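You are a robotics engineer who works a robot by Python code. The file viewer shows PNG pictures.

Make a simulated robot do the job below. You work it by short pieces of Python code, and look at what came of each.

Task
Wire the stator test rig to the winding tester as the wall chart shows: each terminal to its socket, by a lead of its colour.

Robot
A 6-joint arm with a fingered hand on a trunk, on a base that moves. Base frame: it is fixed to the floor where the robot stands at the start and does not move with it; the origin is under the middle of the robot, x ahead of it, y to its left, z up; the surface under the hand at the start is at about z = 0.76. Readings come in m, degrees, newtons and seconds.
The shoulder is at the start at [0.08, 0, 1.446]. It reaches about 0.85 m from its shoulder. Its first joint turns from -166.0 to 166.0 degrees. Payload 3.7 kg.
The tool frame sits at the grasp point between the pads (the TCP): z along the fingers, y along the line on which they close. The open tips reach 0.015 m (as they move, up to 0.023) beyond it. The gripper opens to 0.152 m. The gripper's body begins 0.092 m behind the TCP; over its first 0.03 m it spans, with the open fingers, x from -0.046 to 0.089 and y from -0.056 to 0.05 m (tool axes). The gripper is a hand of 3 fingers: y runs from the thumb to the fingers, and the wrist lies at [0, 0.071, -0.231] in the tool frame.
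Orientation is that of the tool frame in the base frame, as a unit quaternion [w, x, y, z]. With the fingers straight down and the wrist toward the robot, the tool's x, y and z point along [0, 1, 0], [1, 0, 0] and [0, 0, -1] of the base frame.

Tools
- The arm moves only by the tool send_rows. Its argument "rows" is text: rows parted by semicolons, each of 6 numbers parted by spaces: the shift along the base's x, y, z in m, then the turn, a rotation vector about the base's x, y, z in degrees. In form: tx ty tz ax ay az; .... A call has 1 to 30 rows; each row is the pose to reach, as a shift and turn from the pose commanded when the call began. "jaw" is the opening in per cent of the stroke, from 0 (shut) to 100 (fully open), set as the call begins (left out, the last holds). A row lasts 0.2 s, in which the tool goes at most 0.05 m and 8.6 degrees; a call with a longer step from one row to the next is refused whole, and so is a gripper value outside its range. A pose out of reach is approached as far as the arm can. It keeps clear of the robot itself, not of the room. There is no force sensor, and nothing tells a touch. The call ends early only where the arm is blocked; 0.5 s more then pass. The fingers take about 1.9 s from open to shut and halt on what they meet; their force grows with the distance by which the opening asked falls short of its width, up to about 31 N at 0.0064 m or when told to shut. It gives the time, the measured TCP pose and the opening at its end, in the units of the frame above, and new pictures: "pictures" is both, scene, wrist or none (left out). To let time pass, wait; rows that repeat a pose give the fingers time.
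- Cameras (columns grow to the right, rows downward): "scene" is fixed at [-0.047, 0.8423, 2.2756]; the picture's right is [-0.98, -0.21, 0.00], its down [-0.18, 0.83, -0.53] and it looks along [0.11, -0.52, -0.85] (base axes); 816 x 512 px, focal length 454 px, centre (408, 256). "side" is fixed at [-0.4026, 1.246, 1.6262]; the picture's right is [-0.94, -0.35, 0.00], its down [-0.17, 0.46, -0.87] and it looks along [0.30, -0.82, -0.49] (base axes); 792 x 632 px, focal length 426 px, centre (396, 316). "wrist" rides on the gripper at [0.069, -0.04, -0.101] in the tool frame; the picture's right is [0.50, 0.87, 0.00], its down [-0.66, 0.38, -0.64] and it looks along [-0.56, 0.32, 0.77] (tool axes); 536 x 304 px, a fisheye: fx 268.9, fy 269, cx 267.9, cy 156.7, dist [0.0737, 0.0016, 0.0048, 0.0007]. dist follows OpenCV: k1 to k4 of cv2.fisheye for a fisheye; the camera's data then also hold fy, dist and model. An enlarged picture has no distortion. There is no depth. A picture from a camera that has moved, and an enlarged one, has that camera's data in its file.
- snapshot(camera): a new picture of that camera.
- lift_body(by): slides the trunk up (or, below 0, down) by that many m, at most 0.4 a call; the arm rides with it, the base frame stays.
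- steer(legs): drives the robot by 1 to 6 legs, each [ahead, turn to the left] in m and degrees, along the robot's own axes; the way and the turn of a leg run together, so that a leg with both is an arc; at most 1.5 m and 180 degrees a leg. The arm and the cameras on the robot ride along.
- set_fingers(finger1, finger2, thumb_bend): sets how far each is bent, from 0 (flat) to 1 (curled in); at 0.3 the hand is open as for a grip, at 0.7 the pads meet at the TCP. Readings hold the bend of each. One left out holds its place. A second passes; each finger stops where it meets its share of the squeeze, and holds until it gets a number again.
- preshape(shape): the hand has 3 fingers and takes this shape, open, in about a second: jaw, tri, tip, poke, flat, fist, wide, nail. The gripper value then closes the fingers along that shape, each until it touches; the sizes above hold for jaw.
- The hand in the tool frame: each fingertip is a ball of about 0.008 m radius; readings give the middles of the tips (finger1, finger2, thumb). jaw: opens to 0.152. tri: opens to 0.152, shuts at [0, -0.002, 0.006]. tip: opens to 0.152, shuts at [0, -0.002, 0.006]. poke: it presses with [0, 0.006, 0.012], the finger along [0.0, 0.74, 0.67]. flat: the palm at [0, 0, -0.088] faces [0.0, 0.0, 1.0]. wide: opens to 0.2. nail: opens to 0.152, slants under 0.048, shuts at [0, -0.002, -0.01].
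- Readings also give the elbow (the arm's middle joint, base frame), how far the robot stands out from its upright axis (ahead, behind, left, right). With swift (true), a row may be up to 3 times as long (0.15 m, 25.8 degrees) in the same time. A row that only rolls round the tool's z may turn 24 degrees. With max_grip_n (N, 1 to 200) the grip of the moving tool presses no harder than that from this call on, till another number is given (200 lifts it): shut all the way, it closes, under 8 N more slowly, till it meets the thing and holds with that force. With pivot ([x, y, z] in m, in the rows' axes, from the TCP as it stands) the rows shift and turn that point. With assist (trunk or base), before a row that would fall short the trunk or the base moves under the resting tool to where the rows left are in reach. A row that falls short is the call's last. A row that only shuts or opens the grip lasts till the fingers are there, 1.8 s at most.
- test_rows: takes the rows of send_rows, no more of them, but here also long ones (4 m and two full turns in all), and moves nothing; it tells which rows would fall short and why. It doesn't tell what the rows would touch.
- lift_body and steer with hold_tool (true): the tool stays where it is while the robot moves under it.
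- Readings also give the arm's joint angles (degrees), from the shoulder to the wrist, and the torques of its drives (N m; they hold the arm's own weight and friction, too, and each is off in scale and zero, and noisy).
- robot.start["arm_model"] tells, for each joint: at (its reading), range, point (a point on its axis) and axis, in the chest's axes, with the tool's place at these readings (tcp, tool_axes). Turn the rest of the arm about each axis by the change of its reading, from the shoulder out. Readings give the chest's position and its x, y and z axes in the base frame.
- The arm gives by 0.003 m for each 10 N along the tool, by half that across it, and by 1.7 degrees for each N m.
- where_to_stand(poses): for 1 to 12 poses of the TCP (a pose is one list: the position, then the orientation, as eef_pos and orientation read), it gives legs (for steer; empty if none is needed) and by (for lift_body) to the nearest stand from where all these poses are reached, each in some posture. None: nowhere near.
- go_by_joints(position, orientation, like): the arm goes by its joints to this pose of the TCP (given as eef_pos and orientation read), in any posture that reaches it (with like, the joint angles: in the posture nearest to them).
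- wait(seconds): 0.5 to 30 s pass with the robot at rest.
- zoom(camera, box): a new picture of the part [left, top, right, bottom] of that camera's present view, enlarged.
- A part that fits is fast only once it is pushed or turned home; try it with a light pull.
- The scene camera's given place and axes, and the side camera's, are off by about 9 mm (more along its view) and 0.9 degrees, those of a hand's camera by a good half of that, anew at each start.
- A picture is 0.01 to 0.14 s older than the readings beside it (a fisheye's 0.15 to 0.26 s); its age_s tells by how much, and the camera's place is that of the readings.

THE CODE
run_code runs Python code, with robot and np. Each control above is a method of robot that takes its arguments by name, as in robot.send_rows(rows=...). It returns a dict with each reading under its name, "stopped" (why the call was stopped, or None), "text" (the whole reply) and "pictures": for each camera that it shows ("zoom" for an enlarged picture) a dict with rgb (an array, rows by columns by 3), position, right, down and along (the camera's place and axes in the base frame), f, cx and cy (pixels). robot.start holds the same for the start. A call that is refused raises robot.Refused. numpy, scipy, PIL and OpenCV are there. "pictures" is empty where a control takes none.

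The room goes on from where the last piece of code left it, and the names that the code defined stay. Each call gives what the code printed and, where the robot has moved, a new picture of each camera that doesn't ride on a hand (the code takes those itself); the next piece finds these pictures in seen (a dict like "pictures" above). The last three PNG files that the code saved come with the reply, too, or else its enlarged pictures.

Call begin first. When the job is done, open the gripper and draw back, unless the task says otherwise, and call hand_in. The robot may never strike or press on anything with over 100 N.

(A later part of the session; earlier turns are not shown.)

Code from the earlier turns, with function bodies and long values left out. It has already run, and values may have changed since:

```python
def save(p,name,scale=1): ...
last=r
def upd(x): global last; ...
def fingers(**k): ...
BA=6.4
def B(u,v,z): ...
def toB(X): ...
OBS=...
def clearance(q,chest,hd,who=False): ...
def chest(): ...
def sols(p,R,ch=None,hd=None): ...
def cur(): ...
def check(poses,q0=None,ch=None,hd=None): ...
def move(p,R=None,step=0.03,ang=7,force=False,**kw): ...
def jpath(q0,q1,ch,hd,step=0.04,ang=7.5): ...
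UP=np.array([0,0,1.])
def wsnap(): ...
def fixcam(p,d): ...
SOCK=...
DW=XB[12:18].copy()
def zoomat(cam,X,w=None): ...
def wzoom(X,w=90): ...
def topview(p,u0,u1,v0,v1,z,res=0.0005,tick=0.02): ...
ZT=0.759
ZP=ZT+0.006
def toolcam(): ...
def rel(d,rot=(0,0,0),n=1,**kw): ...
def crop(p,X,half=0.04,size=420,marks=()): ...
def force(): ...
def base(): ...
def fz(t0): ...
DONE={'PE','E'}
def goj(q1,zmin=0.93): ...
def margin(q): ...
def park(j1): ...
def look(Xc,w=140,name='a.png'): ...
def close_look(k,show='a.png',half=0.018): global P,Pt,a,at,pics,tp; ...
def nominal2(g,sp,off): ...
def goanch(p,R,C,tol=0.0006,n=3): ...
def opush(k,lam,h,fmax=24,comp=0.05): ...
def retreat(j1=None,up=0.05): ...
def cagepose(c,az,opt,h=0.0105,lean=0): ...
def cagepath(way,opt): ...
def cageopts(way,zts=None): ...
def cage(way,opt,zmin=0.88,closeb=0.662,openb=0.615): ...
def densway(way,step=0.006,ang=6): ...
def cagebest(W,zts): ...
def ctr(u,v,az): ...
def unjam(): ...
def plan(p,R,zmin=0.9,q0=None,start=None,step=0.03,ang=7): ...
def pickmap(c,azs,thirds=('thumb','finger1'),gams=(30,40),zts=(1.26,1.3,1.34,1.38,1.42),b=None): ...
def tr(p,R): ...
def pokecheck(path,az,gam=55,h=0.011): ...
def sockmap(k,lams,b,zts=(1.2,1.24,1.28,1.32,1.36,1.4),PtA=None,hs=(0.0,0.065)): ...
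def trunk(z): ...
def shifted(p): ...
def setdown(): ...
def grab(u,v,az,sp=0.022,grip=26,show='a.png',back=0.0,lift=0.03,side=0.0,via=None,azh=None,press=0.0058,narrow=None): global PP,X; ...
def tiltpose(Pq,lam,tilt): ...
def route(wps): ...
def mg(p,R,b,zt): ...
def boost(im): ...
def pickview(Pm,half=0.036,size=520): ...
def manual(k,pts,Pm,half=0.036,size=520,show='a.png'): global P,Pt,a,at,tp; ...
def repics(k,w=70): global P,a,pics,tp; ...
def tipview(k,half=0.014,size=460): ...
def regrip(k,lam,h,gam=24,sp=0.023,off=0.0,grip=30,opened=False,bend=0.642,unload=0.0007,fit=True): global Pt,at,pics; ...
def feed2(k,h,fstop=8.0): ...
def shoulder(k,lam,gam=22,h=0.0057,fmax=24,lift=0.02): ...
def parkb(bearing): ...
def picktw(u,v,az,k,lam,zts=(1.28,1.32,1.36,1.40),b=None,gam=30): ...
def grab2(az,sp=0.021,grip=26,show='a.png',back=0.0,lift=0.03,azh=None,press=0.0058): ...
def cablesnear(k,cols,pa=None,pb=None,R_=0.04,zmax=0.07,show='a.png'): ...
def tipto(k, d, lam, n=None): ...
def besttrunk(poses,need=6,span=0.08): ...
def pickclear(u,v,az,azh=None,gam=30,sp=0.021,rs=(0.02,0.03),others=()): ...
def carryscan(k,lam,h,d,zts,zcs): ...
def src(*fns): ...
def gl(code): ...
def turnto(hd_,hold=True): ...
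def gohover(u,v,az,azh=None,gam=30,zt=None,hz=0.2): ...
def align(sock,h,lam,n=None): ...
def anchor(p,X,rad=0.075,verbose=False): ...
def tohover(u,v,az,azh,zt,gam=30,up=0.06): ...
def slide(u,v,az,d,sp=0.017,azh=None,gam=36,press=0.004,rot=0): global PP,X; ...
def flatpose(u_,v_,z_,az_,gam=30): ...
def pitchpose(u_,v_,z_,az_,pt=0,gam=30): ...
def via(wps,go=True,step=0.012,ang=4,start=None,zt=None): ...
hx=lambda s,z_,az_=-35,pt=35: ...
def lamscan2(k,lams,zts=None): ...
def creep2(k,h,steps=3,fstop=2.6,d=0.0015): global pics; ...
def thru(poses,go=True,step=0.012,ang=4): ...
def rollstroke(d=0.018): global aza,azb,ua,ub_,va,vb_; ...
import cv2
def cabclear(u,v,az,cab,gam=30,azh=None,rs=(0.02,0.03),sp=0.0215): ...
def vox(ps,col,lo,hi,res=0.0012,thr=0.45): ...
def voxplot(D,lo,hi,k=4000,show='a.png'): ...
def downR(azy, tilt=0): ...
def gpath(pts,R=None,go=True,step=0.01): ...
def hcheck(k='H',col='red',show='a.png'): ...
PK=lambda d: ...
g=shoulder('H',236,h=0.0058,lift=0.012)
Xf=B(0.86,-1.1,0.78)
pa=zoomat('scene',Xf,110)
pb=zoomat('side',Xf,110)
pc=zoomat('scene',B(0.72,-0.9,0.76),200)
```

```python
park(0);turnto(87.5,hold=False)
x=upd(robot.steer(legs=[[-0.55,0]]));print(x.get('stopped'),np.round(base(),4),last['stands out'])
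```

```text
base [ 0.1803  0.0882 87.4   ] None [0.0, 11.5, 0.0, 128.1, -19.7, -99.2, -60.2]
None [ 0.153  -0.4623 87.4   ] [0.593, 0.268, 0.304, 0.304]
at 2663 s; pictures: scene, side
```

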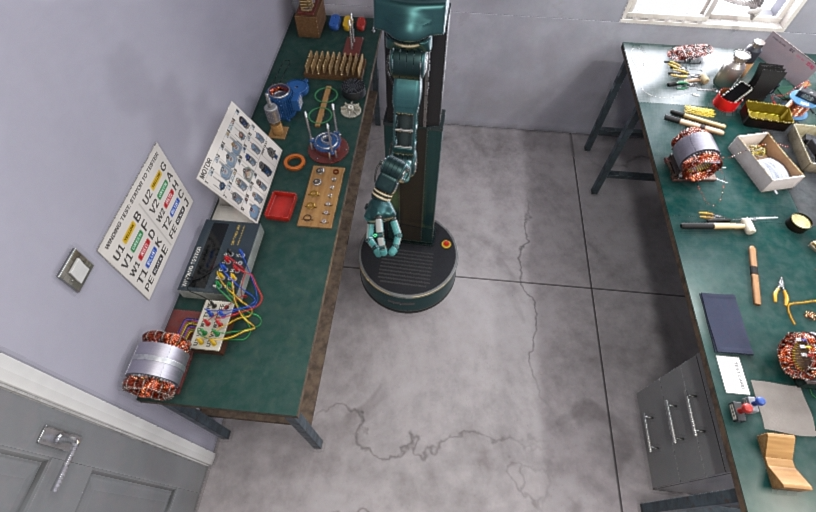

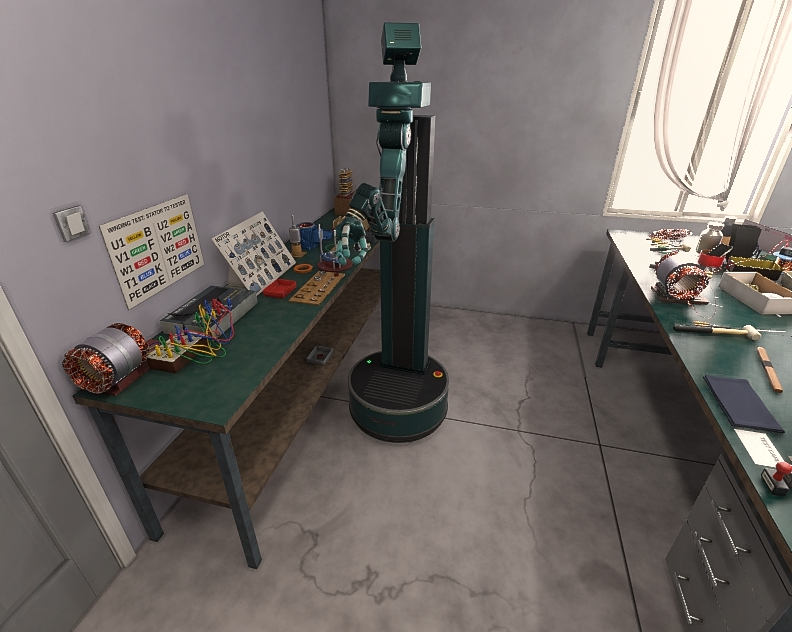

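```python
pc=zoomat('scene',B(0.68,-1.15,0.76),190);pd=zoomat('side',B(0.68,-1.1,0.70),170)
save(topview(pc,0.38,1.0,-1.9,-0.45,ZT,0.0011,0.1),'b.png');save(pd['rgb'],'a.png')
for b in [(0.14,-0.85,0),(0.14,-0.95,0),(0.14,-1.45,0),(0.14,-1.55,0),(0.18,-0.9,-20)]:
  for tilt in (-10,-25):
    print(b,tilt,[[(q.round().astype(int).tolist(),round(margin(q))) for q in sols(B(0.87,-1.22,0.77),downR(180,tilt),B(b[0],b[1],zt),b[2]+BA) if q[5]<0] for zt in (1.15,1.25,1.32)])
```

```text
(0.14, -0.85, 0) -10 [[], [], []]
(0.14, -0.85, 0) -25 [[], [], []]
(0.14, -0.95, 0) -10 [[], [], []]
(0.14, -0.95, 0) -25 [[([29, 54, 0, 38, 44, -39, 130], 18)], [], []]
(0.14, -1.45, 0) -10 [[], [], []]
(0.14, -1.45, 0) -25 [[([-25, 48, 0, 51, -36, -41, -140], 31)], [], []]
(0.14, -1.55, 0) -10 [[], [], []]
(0.14, -1.55, 0) -25 [[], [], []]
(0.18, -0.9, -20) -10 [[], [], []]
(0.18, -0.9, -20) -25 [[([13, 48, 0, 51, 43, -46, 132], 31)], [], []]
at 2663 s; pictures: b.png, a.png
```

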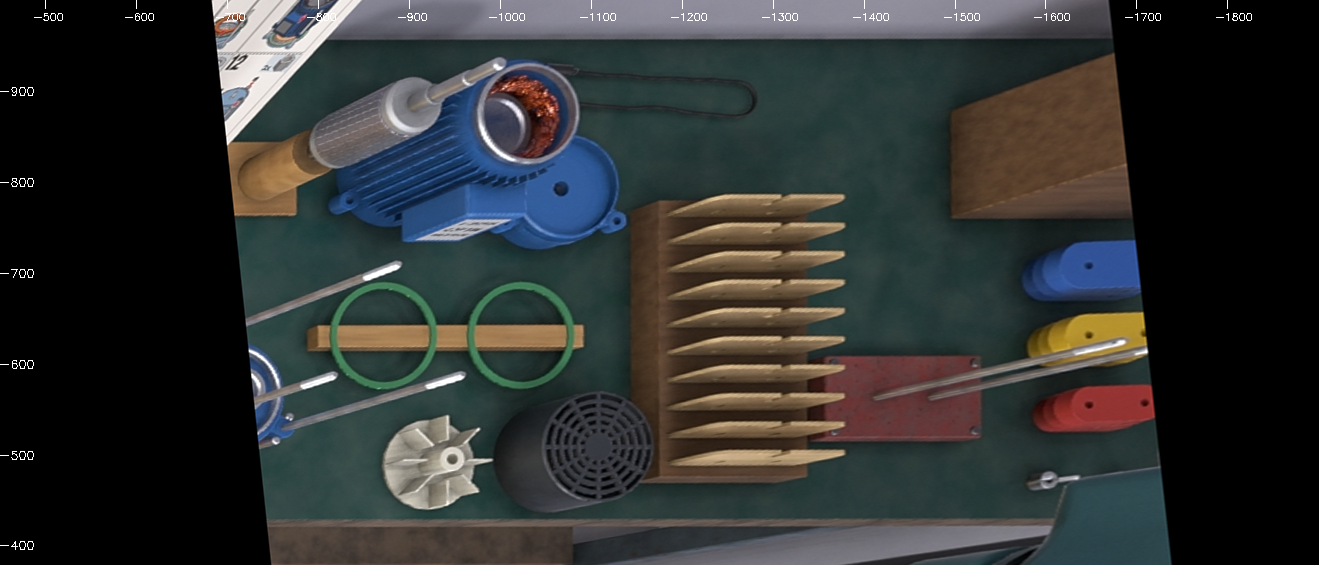

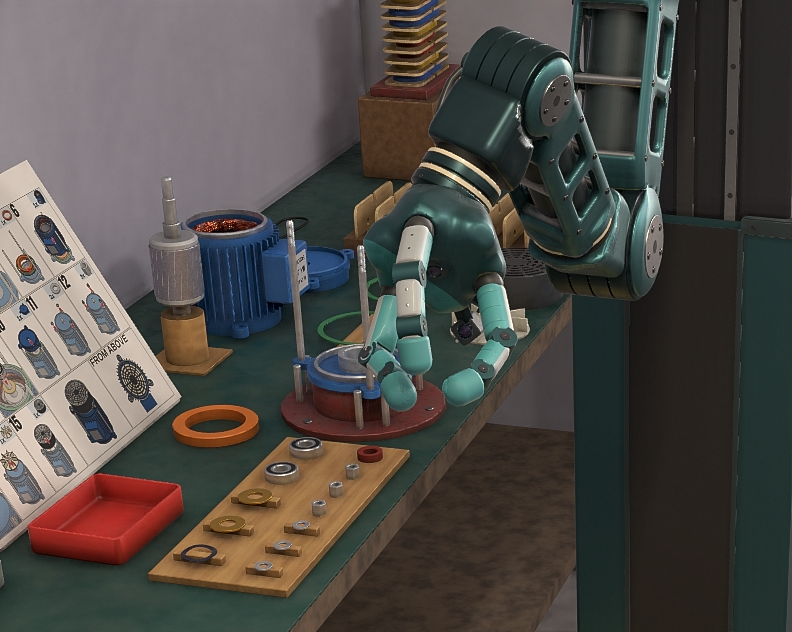

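```python
x=upd(robot.steer(legs=[[0,5.0],[-0.55,0]]));print(x.get('stopped'),np.round(base(),4))
OBS0=dict(OBS);print(OBS);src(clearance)
```

```text
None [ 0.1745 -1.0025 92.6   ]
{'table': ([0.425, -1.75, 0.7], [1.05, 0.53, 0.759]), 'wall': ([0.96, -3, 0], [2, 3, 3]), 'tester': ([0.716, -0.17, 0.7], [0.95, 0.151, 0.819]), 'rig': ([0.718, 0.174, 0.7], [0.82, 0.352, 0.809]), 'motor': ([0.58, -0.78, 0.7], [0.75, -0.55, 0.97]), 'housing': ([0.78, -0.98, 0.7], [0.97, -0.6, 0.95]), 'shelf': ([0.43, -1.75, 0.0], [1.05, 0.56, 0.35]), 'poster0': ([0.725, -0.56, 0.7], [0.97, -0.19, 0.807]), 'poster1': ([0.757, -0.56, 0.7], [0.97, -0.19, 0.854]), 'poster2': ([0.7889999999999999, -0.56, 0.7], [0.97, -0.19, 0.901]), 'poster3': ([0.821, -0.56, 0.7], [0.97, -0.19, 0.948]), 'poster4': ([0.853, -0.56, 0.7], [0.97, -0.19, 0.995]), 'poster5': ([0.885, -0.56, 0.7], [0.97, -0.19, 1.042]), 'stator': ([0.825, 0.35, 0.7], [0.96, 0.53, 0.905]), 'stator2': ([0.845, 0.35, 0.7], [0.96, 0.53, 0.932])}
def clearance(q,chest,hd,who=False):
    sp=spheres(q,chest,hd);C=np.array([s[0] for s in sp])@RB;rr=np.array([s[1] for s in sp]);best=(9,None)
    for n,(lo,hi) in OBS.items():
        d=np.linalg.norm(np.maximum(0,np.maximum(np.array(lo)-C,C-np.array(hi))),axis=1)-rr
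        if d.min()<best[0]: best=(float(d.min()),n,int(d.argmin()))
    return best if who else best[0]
at 2667 s; pictures: scene, side
```

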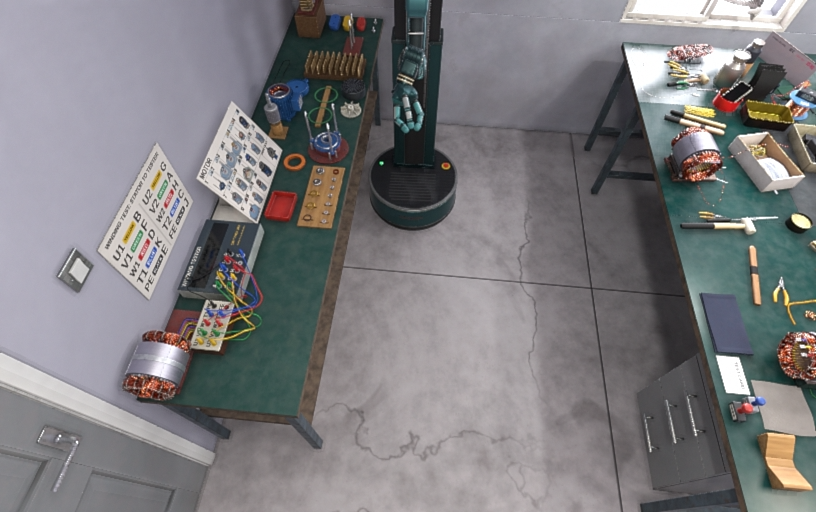

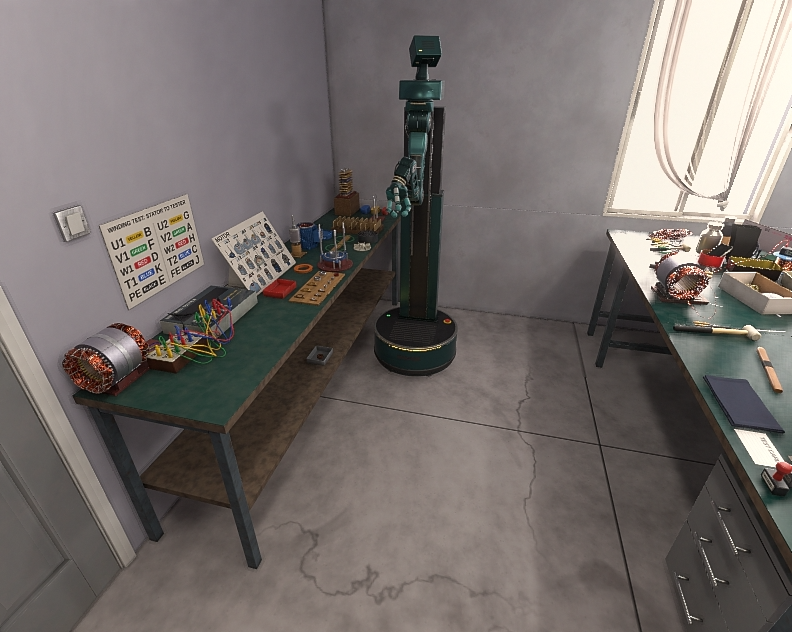

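```python
OBS.update({'motor':([0.44,-0.78,0.7],[0.67,-0.55,0.985]),'rotor':([0.765,-0.78,0.7],[0.85,-0.68,0.985]),'housing':([0.70,-0.94,0.7],[0.88,-0.80,0.895]),'endcap':([0.725,-1.10,0.7],[0.845,-0.97,0.792]),'rack':([0.465,-1.305,0.7],[0.778,-1.14,0.832]),'cover':([0.43,-1.12,0.7],[0.56,-0.87,0.815]),'rods2':([0.51,-1.53,0.7],[0.61,-1.35,0.925]),'box':([0.76,-1.63,0.7],[0.89,-1.49,1.08]),'formers':([0.52,-1.7,0.7],[0.74,-1.56,0.80])})
q=np.array(last['joint angles']);ch,hd=chest()
print([(h_,clearance(q,ch,h_+BA,True)) for h_ in (80,60,45,30,15,0,-15)])
turnto(-15,hold=False)
ch,hd=chest()
for tilt in (-20,-28,-35):
  for X_ in [(0.87,-1.22,0.77),(0.86,-1.26,0.77)]:
    print(tilt,X_,[[(q.round().astype(int).tolist(),round(margin(q)),clearance(q,np.r_[ch[:2],zt],hd,True)) for q in sols(B(*X_),downR(180,tilt),np.r_[ch[:2],zt],hd) if q[5]<0] for zt in (1.12,1.17,1.22)])
```

```text
[(80, (0.18365586232282824, 'motor', 1)), (60, (0.1031059490379839, 'motor', 1)), (45, (0.10036537080176079, 'motor', 1)), (30, (0.10308362501981785, 'motor', 1)), (15, (0.15905795638768241, 'motor', 1)), (0, (0.20782703536483493, 'motor', 9)), (-15, (0.24136541570149, 'cover', 9))]
base [  0.1751  -1.0021 -15.6   ] None [0.1, 11.5, 0.0, 128.1, -19.7, -99.2, -60.3]
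-20 (0.87, -1.22, 0.77) [[([7, 42, 0, 71, 23, -58, 155], 17, (0.00687973245592164, 'rack', 9))], [([7, 40, 0, 64, 26, -49, 151], 21, (0.018084248309317992, 'rack', 0))], [([7, 40, 0, 53, 31, -40, 143], 29, (0.018064756609910006, 'rack', 0))]]
-20 (0.86, -1.26, 0.77) [[([11, 44, 0, 68, 28, -58, 150], 22, (0.010912355885685017, 'rack', 0))], [([11, 42, 0, 60, 31, -50, 144], 28, (0.010896720042829107, 'rack', 0))], [([11, 42, 0, 49, 37, -41, 136], 29, (0.010876220073002617, 'rack', 0))]]
-28 (0.87, -1.22, 0.77) [[([8, 37, 0, 77, 29, -51, 152], 20, (-0.012795446504245148, 'rack', 9))], [([8, 35, 0, 69, 33, -43, 145], 27, (0.002964955179501301, 'rack', 0))], [([8, 35, 0, 59, 41, -34, 135], 37, (0.0029450442124466514, 'rack', 0))]]
-28 (0.86, -1.26, 0.77) [[([13, 38, 0, 74, 34, -52, 146], 26, (-0.012485880438411888, 'rack', 9))], [([13, 37, 0, 66, 39, -44, 138], 34, (-0.0034351377241297956, 'rack', 0))], [([13, 37, 0, 55, 48, -36, 127], 35, (-0.003455419015560131, 'rack', 0))]]
-35 (0.87, -1.22, 0.77) [[([9, 33, 0, 80, 35, -44, 147], 25, (-0.01873160983737139, 'rack', 8))], [([9, 31, 0, 72, 42, -37, 137], 35, (-0.010469953306308524, 'rack', 0))], [([9, 31, 0, 61, 55, -30, 122], 41, (-0.010490102676323498, 'rack', 0))]]
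-35 (0.86, -1.26, 0.77) [[([14, 34, 0, 77, 41, -46, 140], 32, (-0.02247043743268335, 'rack', 9))], [([14, 33, 0, 68, 49, -39, 130], 42, (-0.015921130547939623, 'rack', 0))], [([14, 33, 0, 57, 62, -33, 114], 37, (-0.015940685518789646, 'rack', 0))]]
at 2672 s; pictures: scene, side
```

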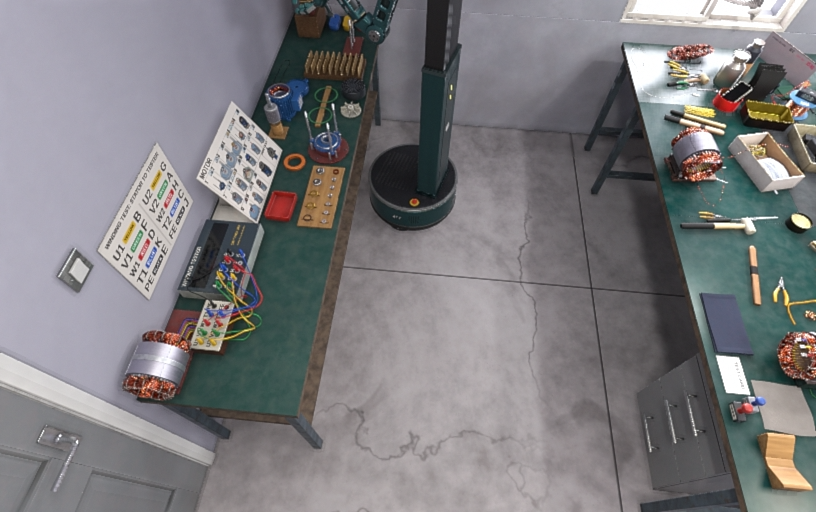

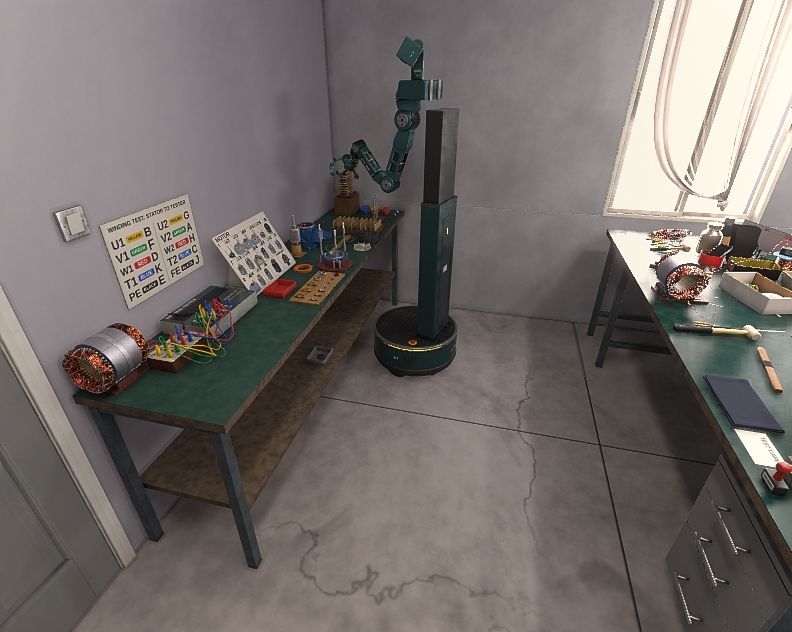

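```python
Rv=downR(195,-15);pv=B(0.84,-1.18,1.04)
q1=[q for q in sols(pv,Rv) if q[5]<0];print(q1[0].round(),margin(q1[0]))
q0=np.array(last['joint angles']);ps=jpath(q0,q1[0],ch,hd);print(check(ps),min(x[0][2] for x in ps))
```

```text
[  7.  39.   0.  71.  33. -66. 142.] 30.461742641183008
{'ok': np.True_, 'margin': np.float64(17.0), 'clear': (0.06778331586750565, 'wall', 1), 'jump': 7, 'q': array([  6.6,  39.1,   0. ,  71.3,  32.9, -65.6, 141.5])} 1.039244085822667
at 2672 s; pictures: none, as the robot has not moved
```

```python
goj(q1[0]);upd(robot.lift_body(by=-0.11));upd(robot.wait(seconds=0.5));print(toB(cur()[0]),chest())
pf=fixcam(wsnap(),DW)
pw=wzoom(B(0.89,-1.12,0.76),240);save(pw['rgb'],'a.png')
save(topview(pw,0.76,0.98,-1.32,-0.94,ZP,0.0004),'b.png')
```

```text
[ 0.8395 -1.1818  0.9307] (array([ 0.2864, -0.9771,  1.3205]), -9.19574012534407)
at 2682 s; pictures: scene, side, a.png, b.png
```

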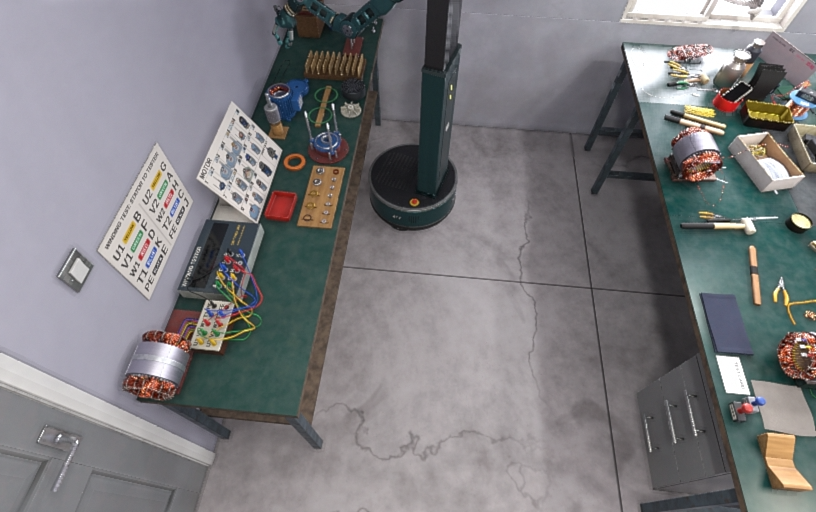

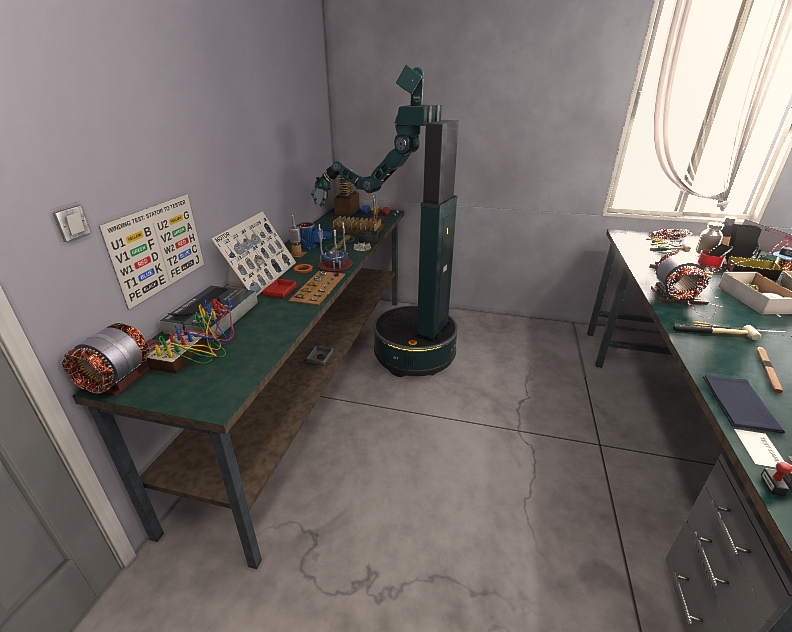

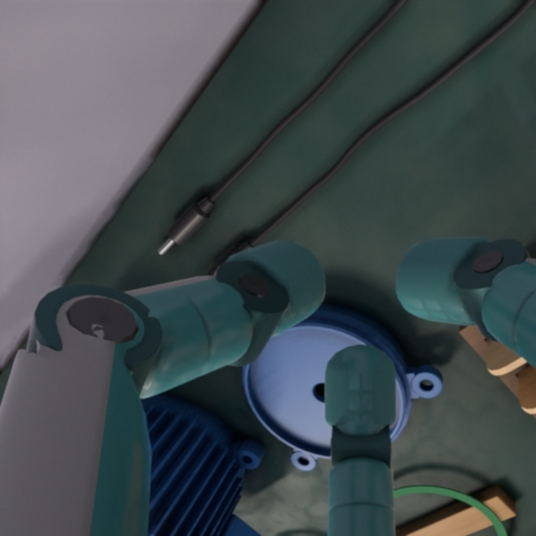

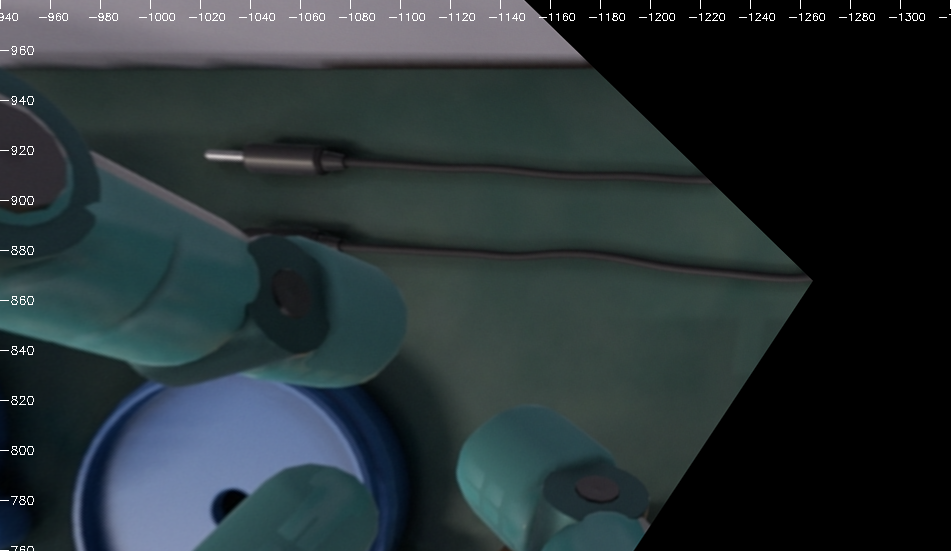

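```python
OBS['endcap']=([0.715,-1.10,0.7],[0.835,-0.975,0.795]);OBS['wall']=([0.953,-3,0],[2,3,3])
Gp=np.array([0,-0.007,0.006]);Xb=B(0.883,-1.052,ZT+0.009)
ch,hd=chest()
for azy in (190,195):
  for tilt in (-8,-12,-16):
    R=downR(azy,tilt)
    print(azy,tilt,[[[(round(margin(q)),round(q[6]),clearance(q,np.r_[ch[:2],zt],hd,True)) for q in sols(Xb+UP*dz-R@Gp,R,np.r_[ch[:2],zt],hd) if q[5]<0] for dz in (0,)] for zt in (1.14,1.17,1.20,1.23)])
# a second look, fingers out of the line of sight
move(B(0.82,-1.13,0.90),downR(195,-12));upd(robot.wait(seconds=0.5))
pw=wzoom(B(0.89,-1.05,0.76),200);save(topview(pw,0.78,0.98,-1.16,-0.94,ZP,0.0003),'b.png');print(toB(cur()[0]))
```

```text
190 -8 [[[(7, 165, (0.01767343879117968, 'wall', 1))]], [[(9, 163, (0.017676817661139727, 'wall', 1))]], [[(10, 162, (0.017682098903414784, 'wall', 1))]], [[(12, 160, (0.01768993961224032, 'wall', 1))]]]
190 -12 [[[(8, 164, (0.025951472105580704, 'wall', 1))]], [[(9, 163, (0.02595456730172287, 'wall', 1))]], [[(11, 161, (0.025959467920144936, 'wall', 1))]], [[(14, 158, (0.02596668125379577, 'wall', 1))]]]
190 -16 [[[(9, 163, (0.02752874925928899, 'cover', 9))]], [[(10, 162, (0.03428632359946883, 'wall', 1))]], [[(13, 159, (0.03429109473013127, 'wall', 1))]], [[(15, 157, (0.03429807827813548, 'wall', 1))]]]
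195 -8 [[[(14, 158, (0.011656352613816052, 'wall', 1))]], [[(15, 157, (0.011660099875416625, 'wall', 1))]], [[(17, 155, (0.01166582378943672, 'wall', 1))]], [[(20, 152, (0.0116742623261832, 'wall', 1))]]]
195 -12 [[[(14, 158, (0.019775639123963202, 'wall', 1))]], [[(16, 156, (0.019779115149745414, 'wall', 1))]], [[(19, 153, (0.019784454975473115, 'wall', 1))]], [[(22, 150, (0.019792220307836356, 'wall', 1))]]]
195 -16 [[[(15, 157, (0.027947764251253577, 'wall', 1))]], [[(18, 154, (0.027951154256043127, 'wall', 1))]], [[(20, 152, (0.027956370885739896, 'wall', 1))]], [[(24, 148, (0.027963888846273672, 'wall', 1))]]]
[ 0.8198 -1.1302  0.8999]
at 2683 s; pictures: scene, side, b.png
```

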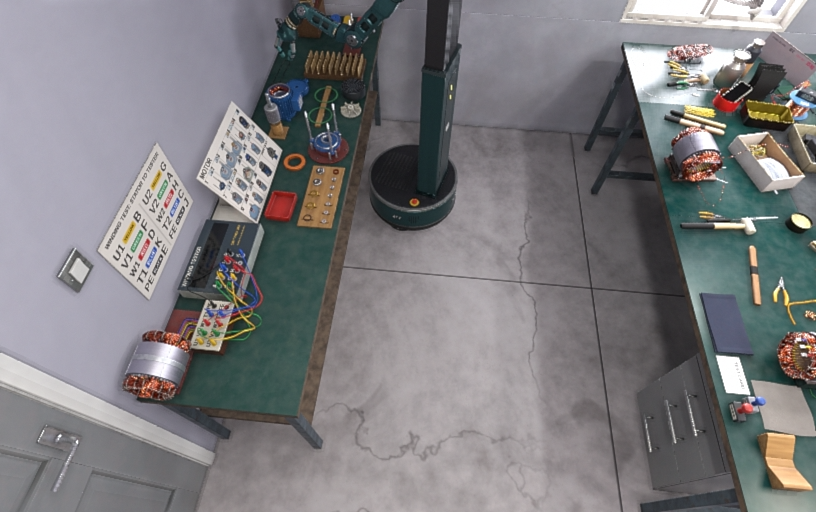

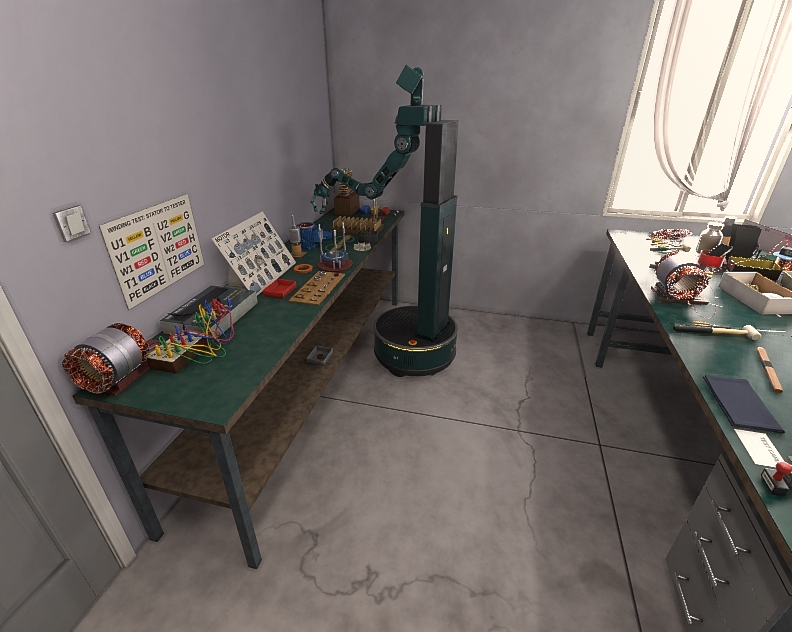

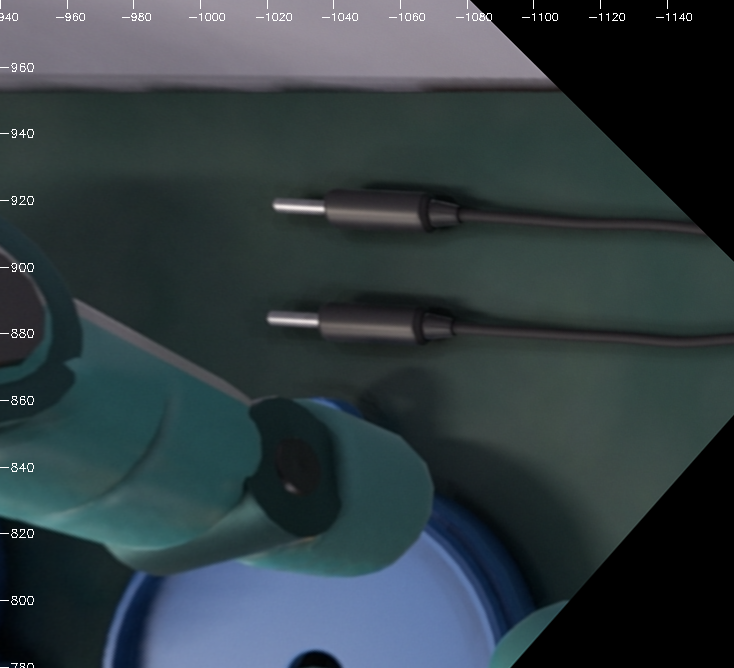

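```python
fingers(finger1=0.655,finger2=0.655,thumb_bend=0.655);print(last['fingertips'])
Rv=downR(184,-13);Gc=np.array([0,-0.0045,0.006]);Xc=B(0.877,-1.15,ZT+0.0095)
ch,hd=chest();zt=1.215
for X_ in (Xc,Xc+B(-0.005,-0.09,0),Xc+UP*0.05):
    print([(q.round().astype(int).tolist(),round(margin(q)),clearance(q,np.r_[ch[:2],zt],hd,True)) for q in sols(X_-Rv@Gc,Rv,np.r_[ch[:2],zt],hd) if q[5]<0])
dz=ch[2]-zt
move(Xc+UP*(dz+0.03)-Rv@Gc,Rv);upd(robot.lift_body(by=-float(dz)));upd(robot.wait(seconds=0.5))
e=toolcam()[0]+toolcam()[1]@Gc-Xc;print(toB(e)*1000,last['joint angles'],toB(cur()[0]+cur()[1]@Gc-Xc)*1000)
pw=wzoom(Xc,200);save(np.hstack([topview(pw,0.82,0.96,-1.22,-1.02,ZT+0.002,0.0003)]),'b.png')
save(np.hstack([crop(p,Xc+UP*0.04,0.15,600,[Xc]) for p in (zoomat('side',Xc,80),zoomat('scene',Xc,80))]),'a.png')
```

```text
[[0.0148, 0.0089, 0.0064], [-0.016, 0.0096, 0.0063], [0.0, -0.018, 0.0063]]
[([0, 41, 0, 56, 21, -48, 154], 18, (0.03414025060276298, 'rack', 0))]
[([9, 49, 0, 41, 32, -45, 138], 21, (0.03025627714311243, 'rack', 0))]
[([0, 42, 0, 65, 18, -57, 158], 14, (0.03928423805350857, 'wall', 1))]
[-1.926   3.8102 29.9436] [-0.7, 41.1, 0.0, 63.1, 18.4, -54.5, 157.1] [-1.2771  3.8602 29.3442]
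at 2687 s; pictures: scene, side, b.png, a.png
```

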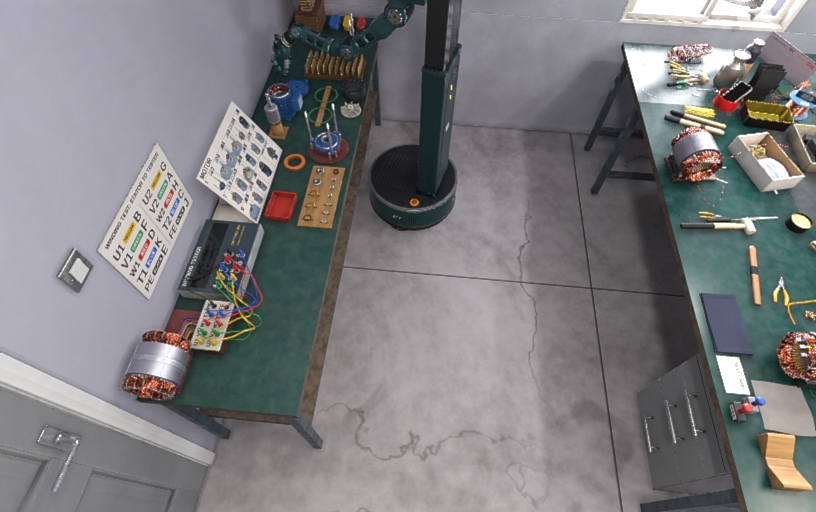

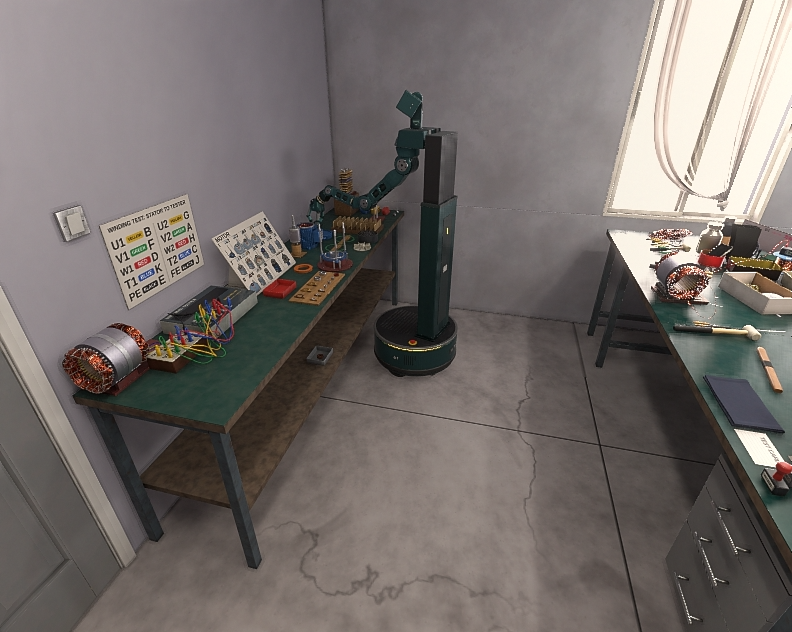

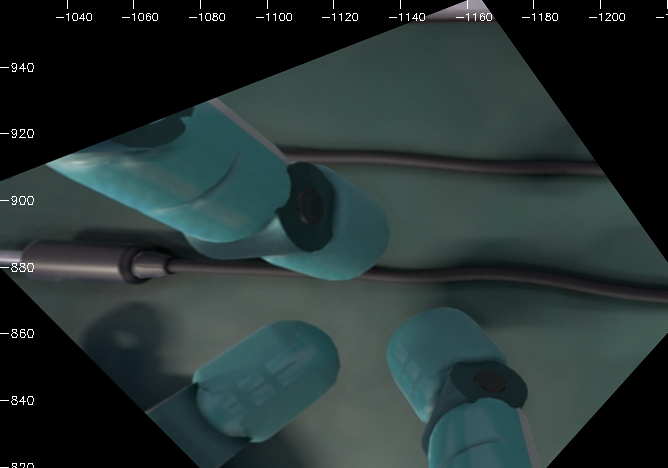

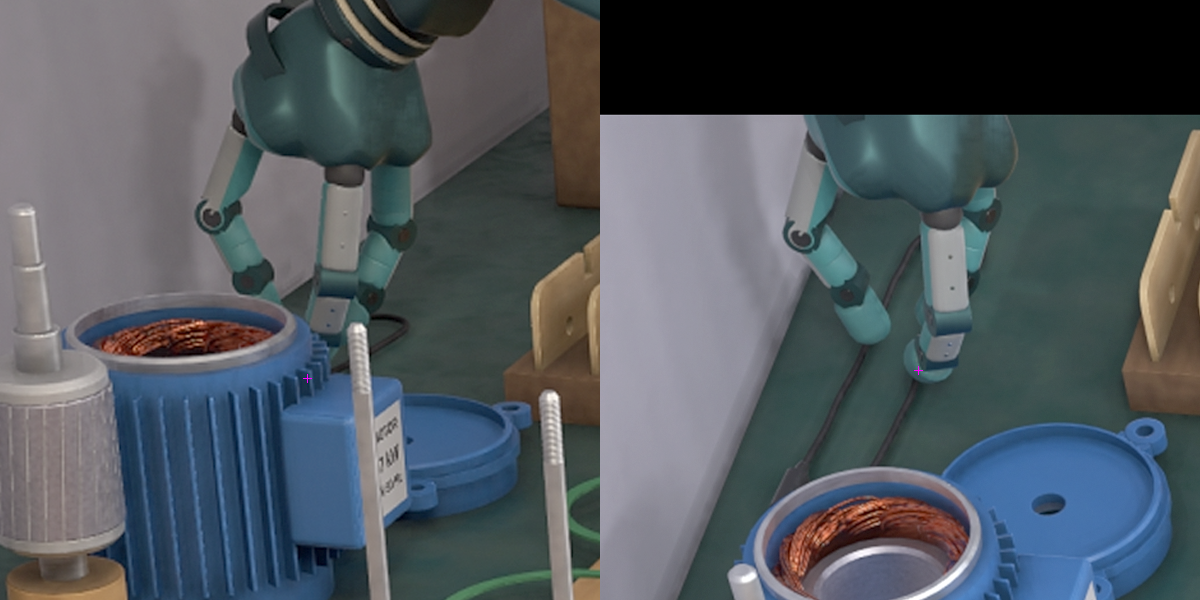

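```python
ch,hd=chest()
for tilt in (-2,-5,-8):
  R=downR(184,tilt)
  for zt in (1.15,1.18,1.215):
    print(tilt,zt,[[(round(margin(q)),round(q[3]),round(clearance(q,np.r_[ch[:2],zt],hd,True)[0],3),clearance(q,np.r_[ch[:2],zt],hd,True)[1:]) for q in sols(X_-R@Gc,R,np.r_[ch[:2],zt],hd) if q[5]<0] for X_ in (Xc,Xc+B(-0.01,-0.08,0),Xc+B(0,0.02,0.05))])
```

```text
-2 1.15 [[(11, 51, 0.016, ('wall', 1))], [(21, 41, 0.026, ('wall', 1))], [(7, 59, 0.016, ('wall', 1))]]
-2 1.18 [[(13, 46, 0.016, ('wall', 1))], [(14, 34, 0.026, ('wall', 1))], [(8, 56, 0.016, ('wall', 1))]]
-2 1.215 [[(15, 36, 0.016, ('wall', 1))], [], [(9, 51, 0.016, ('wall', 1))]]
-5 1.15 [[(11, 57, 0.023, ('wall', 1))], [(21, 48, 0.033, ('wall', 1))], [(7, 64, 0.023, ('wall', 1))]]
-5 1.18 [[(13, 52, 0.023, ('wall', 1))], [(22, 42, 0.033, ('wall', 1))], [(8, 61, 0.023, ('wall', 1))]]
-5 1.215 [[(15, 44, 0.023, ('wall', 1))], [(11, 31, 0.033, ('wall', 1))], [(10, 57, 0.023, ('wall', 1))]]
-8 1.15 [[(12, 61, 0.029, ('wall', 1))], [(22, 53, 0.036, ('rack', 0))], [(7, 69, 0.029, ('wall', 1))]]
-8 1.18 [[(13, 57, 0.029, ('wall', 1))], [(25, 48, 0.036, ('rack', 0))], [(8, 66, 0.029, ('wall', 1))]]
-8 1.215 [[(16, 50, 0.029, ('wall', 1))], [(19, 39, 0.036, ('rack', 0))], [(10, 61, 0.029, ('wall', 1))]]
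at 2687 s; pictures: none, as the robot has not moved
```

```python
Rv=downR(184,-4);Xc=B(0.8775,-1.15,ZT+0.0095)
gp=lambda:np.mean([toolcam()[0]+toolcam()[1]@Gc,cur()[0]+cur()[1]@Gc],0)
move(Xc+UP*0.055-Rv@Gc,Rv,step=0.012,ang=4);upd(robot.lift_body(by=-0.03));upd(robot.wait(seconds=0.5));print(toB(gp()-Xc)*1000,chest()[0][2])
rel(Xc+UP*0.008-gp(),n=3);upd(robot.wait(seconds=0.5));t0=force()[1];print(toB(gp()-Xc)*1000)
for i in range(6):
    e=Xc-gp();rel([e[0]*0.6,e[1]*0.6,-0.003]);upd(robot.wait(seconds=0.5));F=fz(t0);print((toB(gp()-Xc)*1000).round(1),round(F,1))
    if F>4: break
im0=crop(wzoom(Xc,170),Xc,0.04,450,[Xc])
rel([0,0,0],max_grip_n=15)
fingers(finger1=0.72,finger2=0.72,thumb_bend=0.72);upd(robot.wait(seconds=0.5));print(last['bend'],last['fingertips'],fz(t0))
save(np.hstack([im0,crop(wzoom(Xc,170),Xc,0.04,450,[Xc]),crop(zoomat('scene',Xc,70),Xc+UP*0.03,0.12,450,[Xc])]),'a.png')
```

```text
[-0.5718 -0.9407 24.4809] 1.1864
[-1.0228  0.0843  8.7097]
[-1.9 -0.5  4.6] 0.1
[1.2 0.1 2.5] 1.1
[ 0.5 -0.1  1.8] 7.1
[0.67, 0.67, 0.71] [[0.0123, 0.0076, 0.007], [-0.0121, 0.0072, 0.0069], [-0.0004, -0.0049, 0.0041]] 6.719605866491755
at 2697 s; pictures: scene, side, a.png
```

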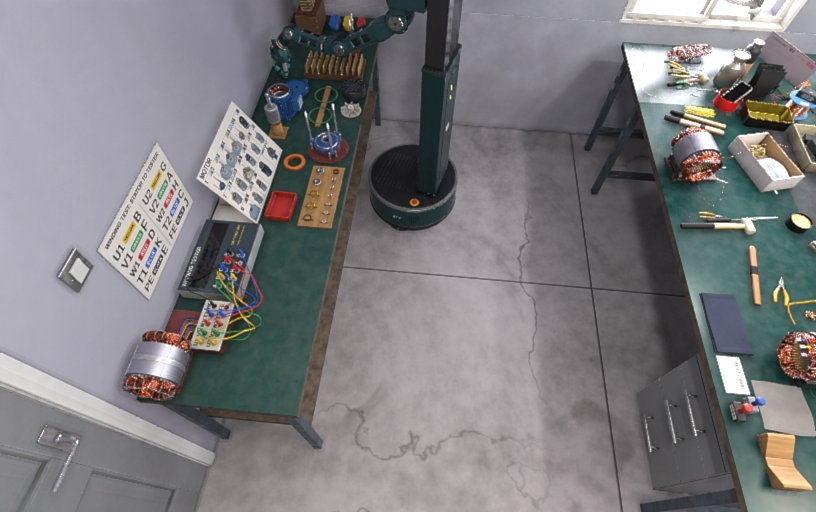

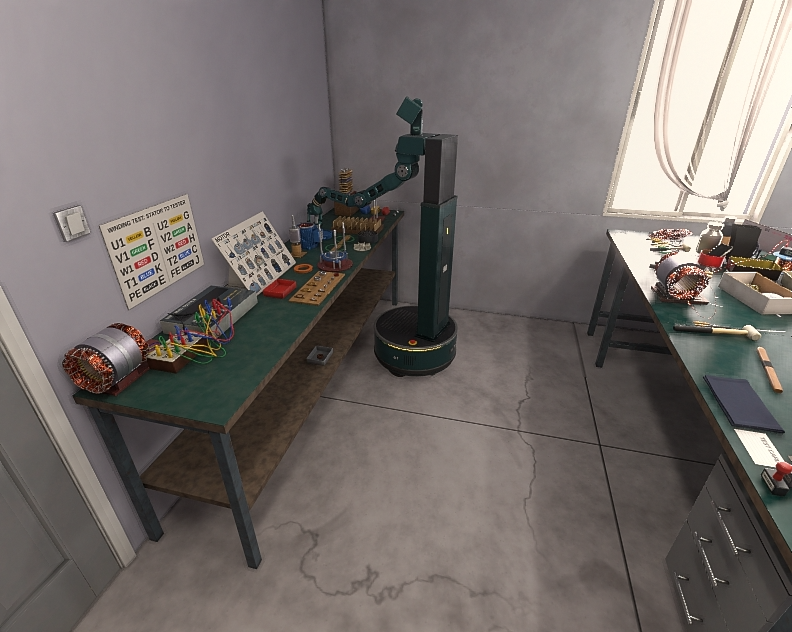

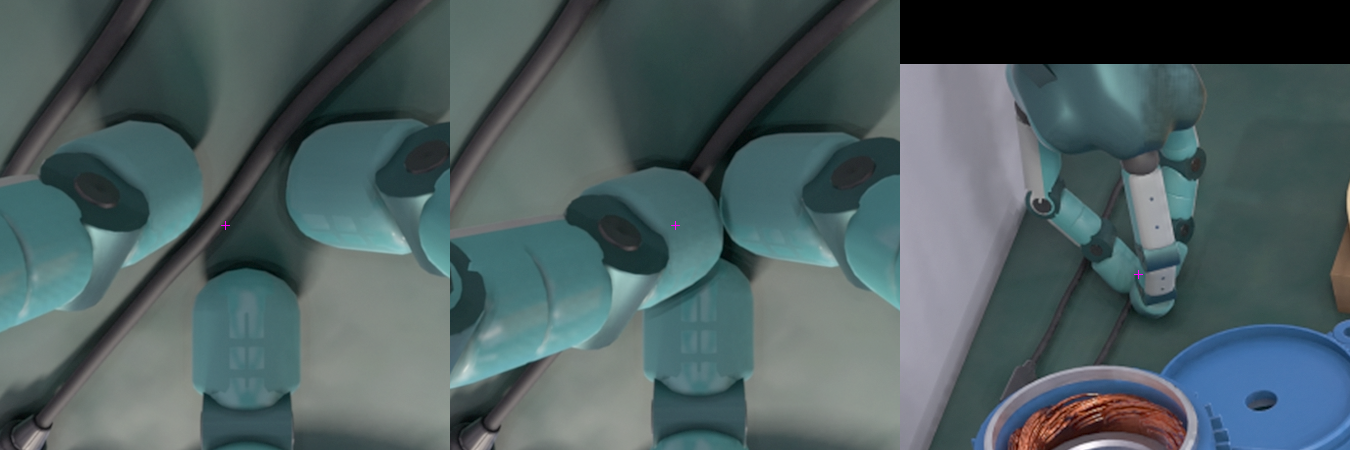

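```python
rel(UP*0.001);upd(robot.wait(seconds=0.5));print(fz(t0),last['bend'],last['fingertips'])
rel(B(-0.002,-0.03,0),n=6);upd(robot.wait(seconds=0.5));print(fz(t0),last['bend'],(toB(gp()-Xc)*1000).round(1))
Xn=gp();pw=wzoom(Xn+B(0,0.03,0),220)
save(np.hstack([topview(pw,0.82,0.96,-1.24,-1.02,ZT+0.004,0.0003)]),'b.png')
save(crop(zoomat('scene',Xc,70),Xc+UP*0.03,0.12,450,[Xc]),'a.png')
```

```text
4.824542808080147 [0.67, 0.67, 0.71] [[0.0123, 0.0076, 0.007], [-0.0121, 0.0072, 0.0069], [-0.0004, -0.0049, 0.0041]]
6.155653397717588 [0.67, 0.65, 0.71] [ -0.3 -28.    4.5]
at 2700 s; pictures: scene, side, b.png, a.png
```

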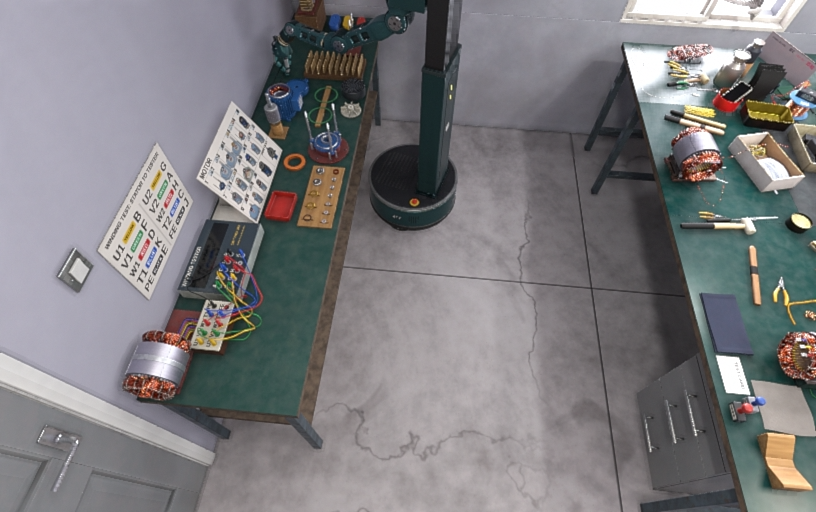

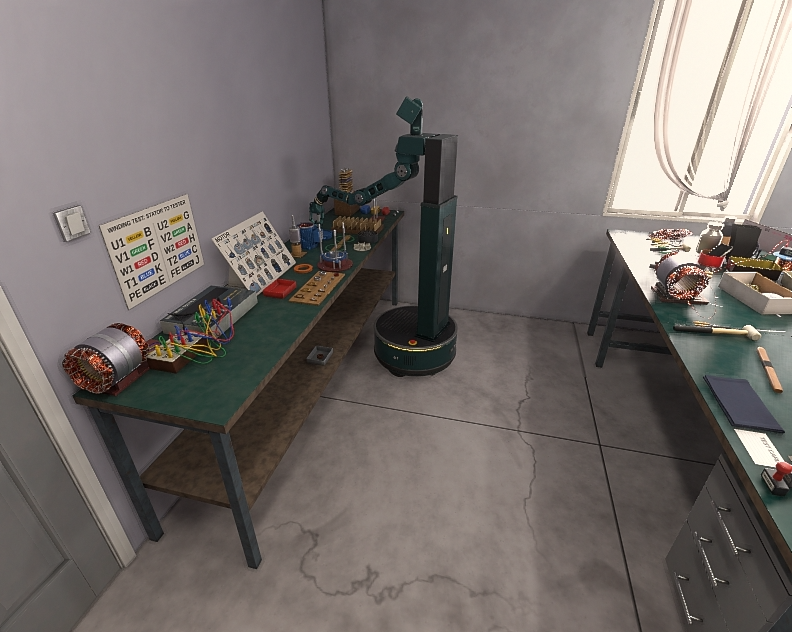

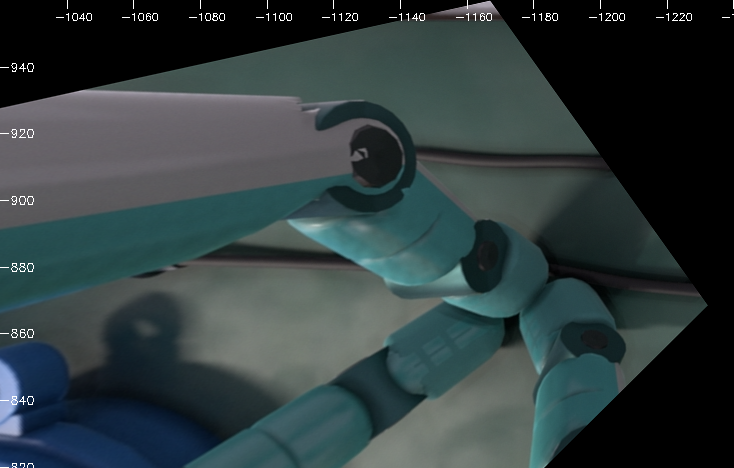

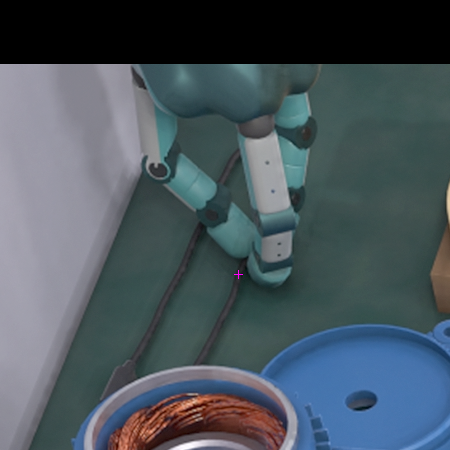

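```python
rel(UP*0.02,n=3);fingers(finger1=0.70,finger2=0.70,thumb_bend=0.70);upd(robot.wait(seconds=0.5));print(last['fingertips'])
Rv=downR(180,-13);Gc=np.array([0,-0.001,0.006]);Xc=B(0.890,-1.245,ZT+0.012)
ch,hd=chest()
for X_ in (Xc,Xc+B(-0.01,-0.06,0),Xc+B(-0.02,-0.12,0)):
    print([(q.round().astype(int).tolist(),round(margin(q)),clearance(q,ch,hd,True)) for q in sols(X_-Rv@Gc,Rv) if q[5]<0])
move(Xc+UP*0.02-Rv@Gc,Rv,step=0.012,ang=4);upd(robot.wait(seconds=0.5));print(toB(gp()-Xc)*1000)
pw=wzoom(Xc,200);save(np.hstack([topview(pw,0.82,0.96,-1.32,-1.14,ZT+0.002,0.0003),crop(pw,Xc,0.05,467,[Xc])[:467]][:1]),'b.png')
save(np.hstack([crop(pw,Xc,0.05,500,[Xc]),crop(zoomat('scene',Xc,70),Xc+UP*0.03,0.12,500,[Xc])]),'a.png')
```

```text
[[0.0078, 0.005, 0.0075], [-0.0079, 0.0055, 0.0065], [-0.0003, -0.0081, 0.0058]]
[([8, 53, 0, 39, 26, -45, 146], 19, (0.028103158059263573, 'wall', 1))]
[]
[]
[ 1.6427 -0.5791 20.6037]
at 2704 s; pictures: scene, side, b.png, a.png
```

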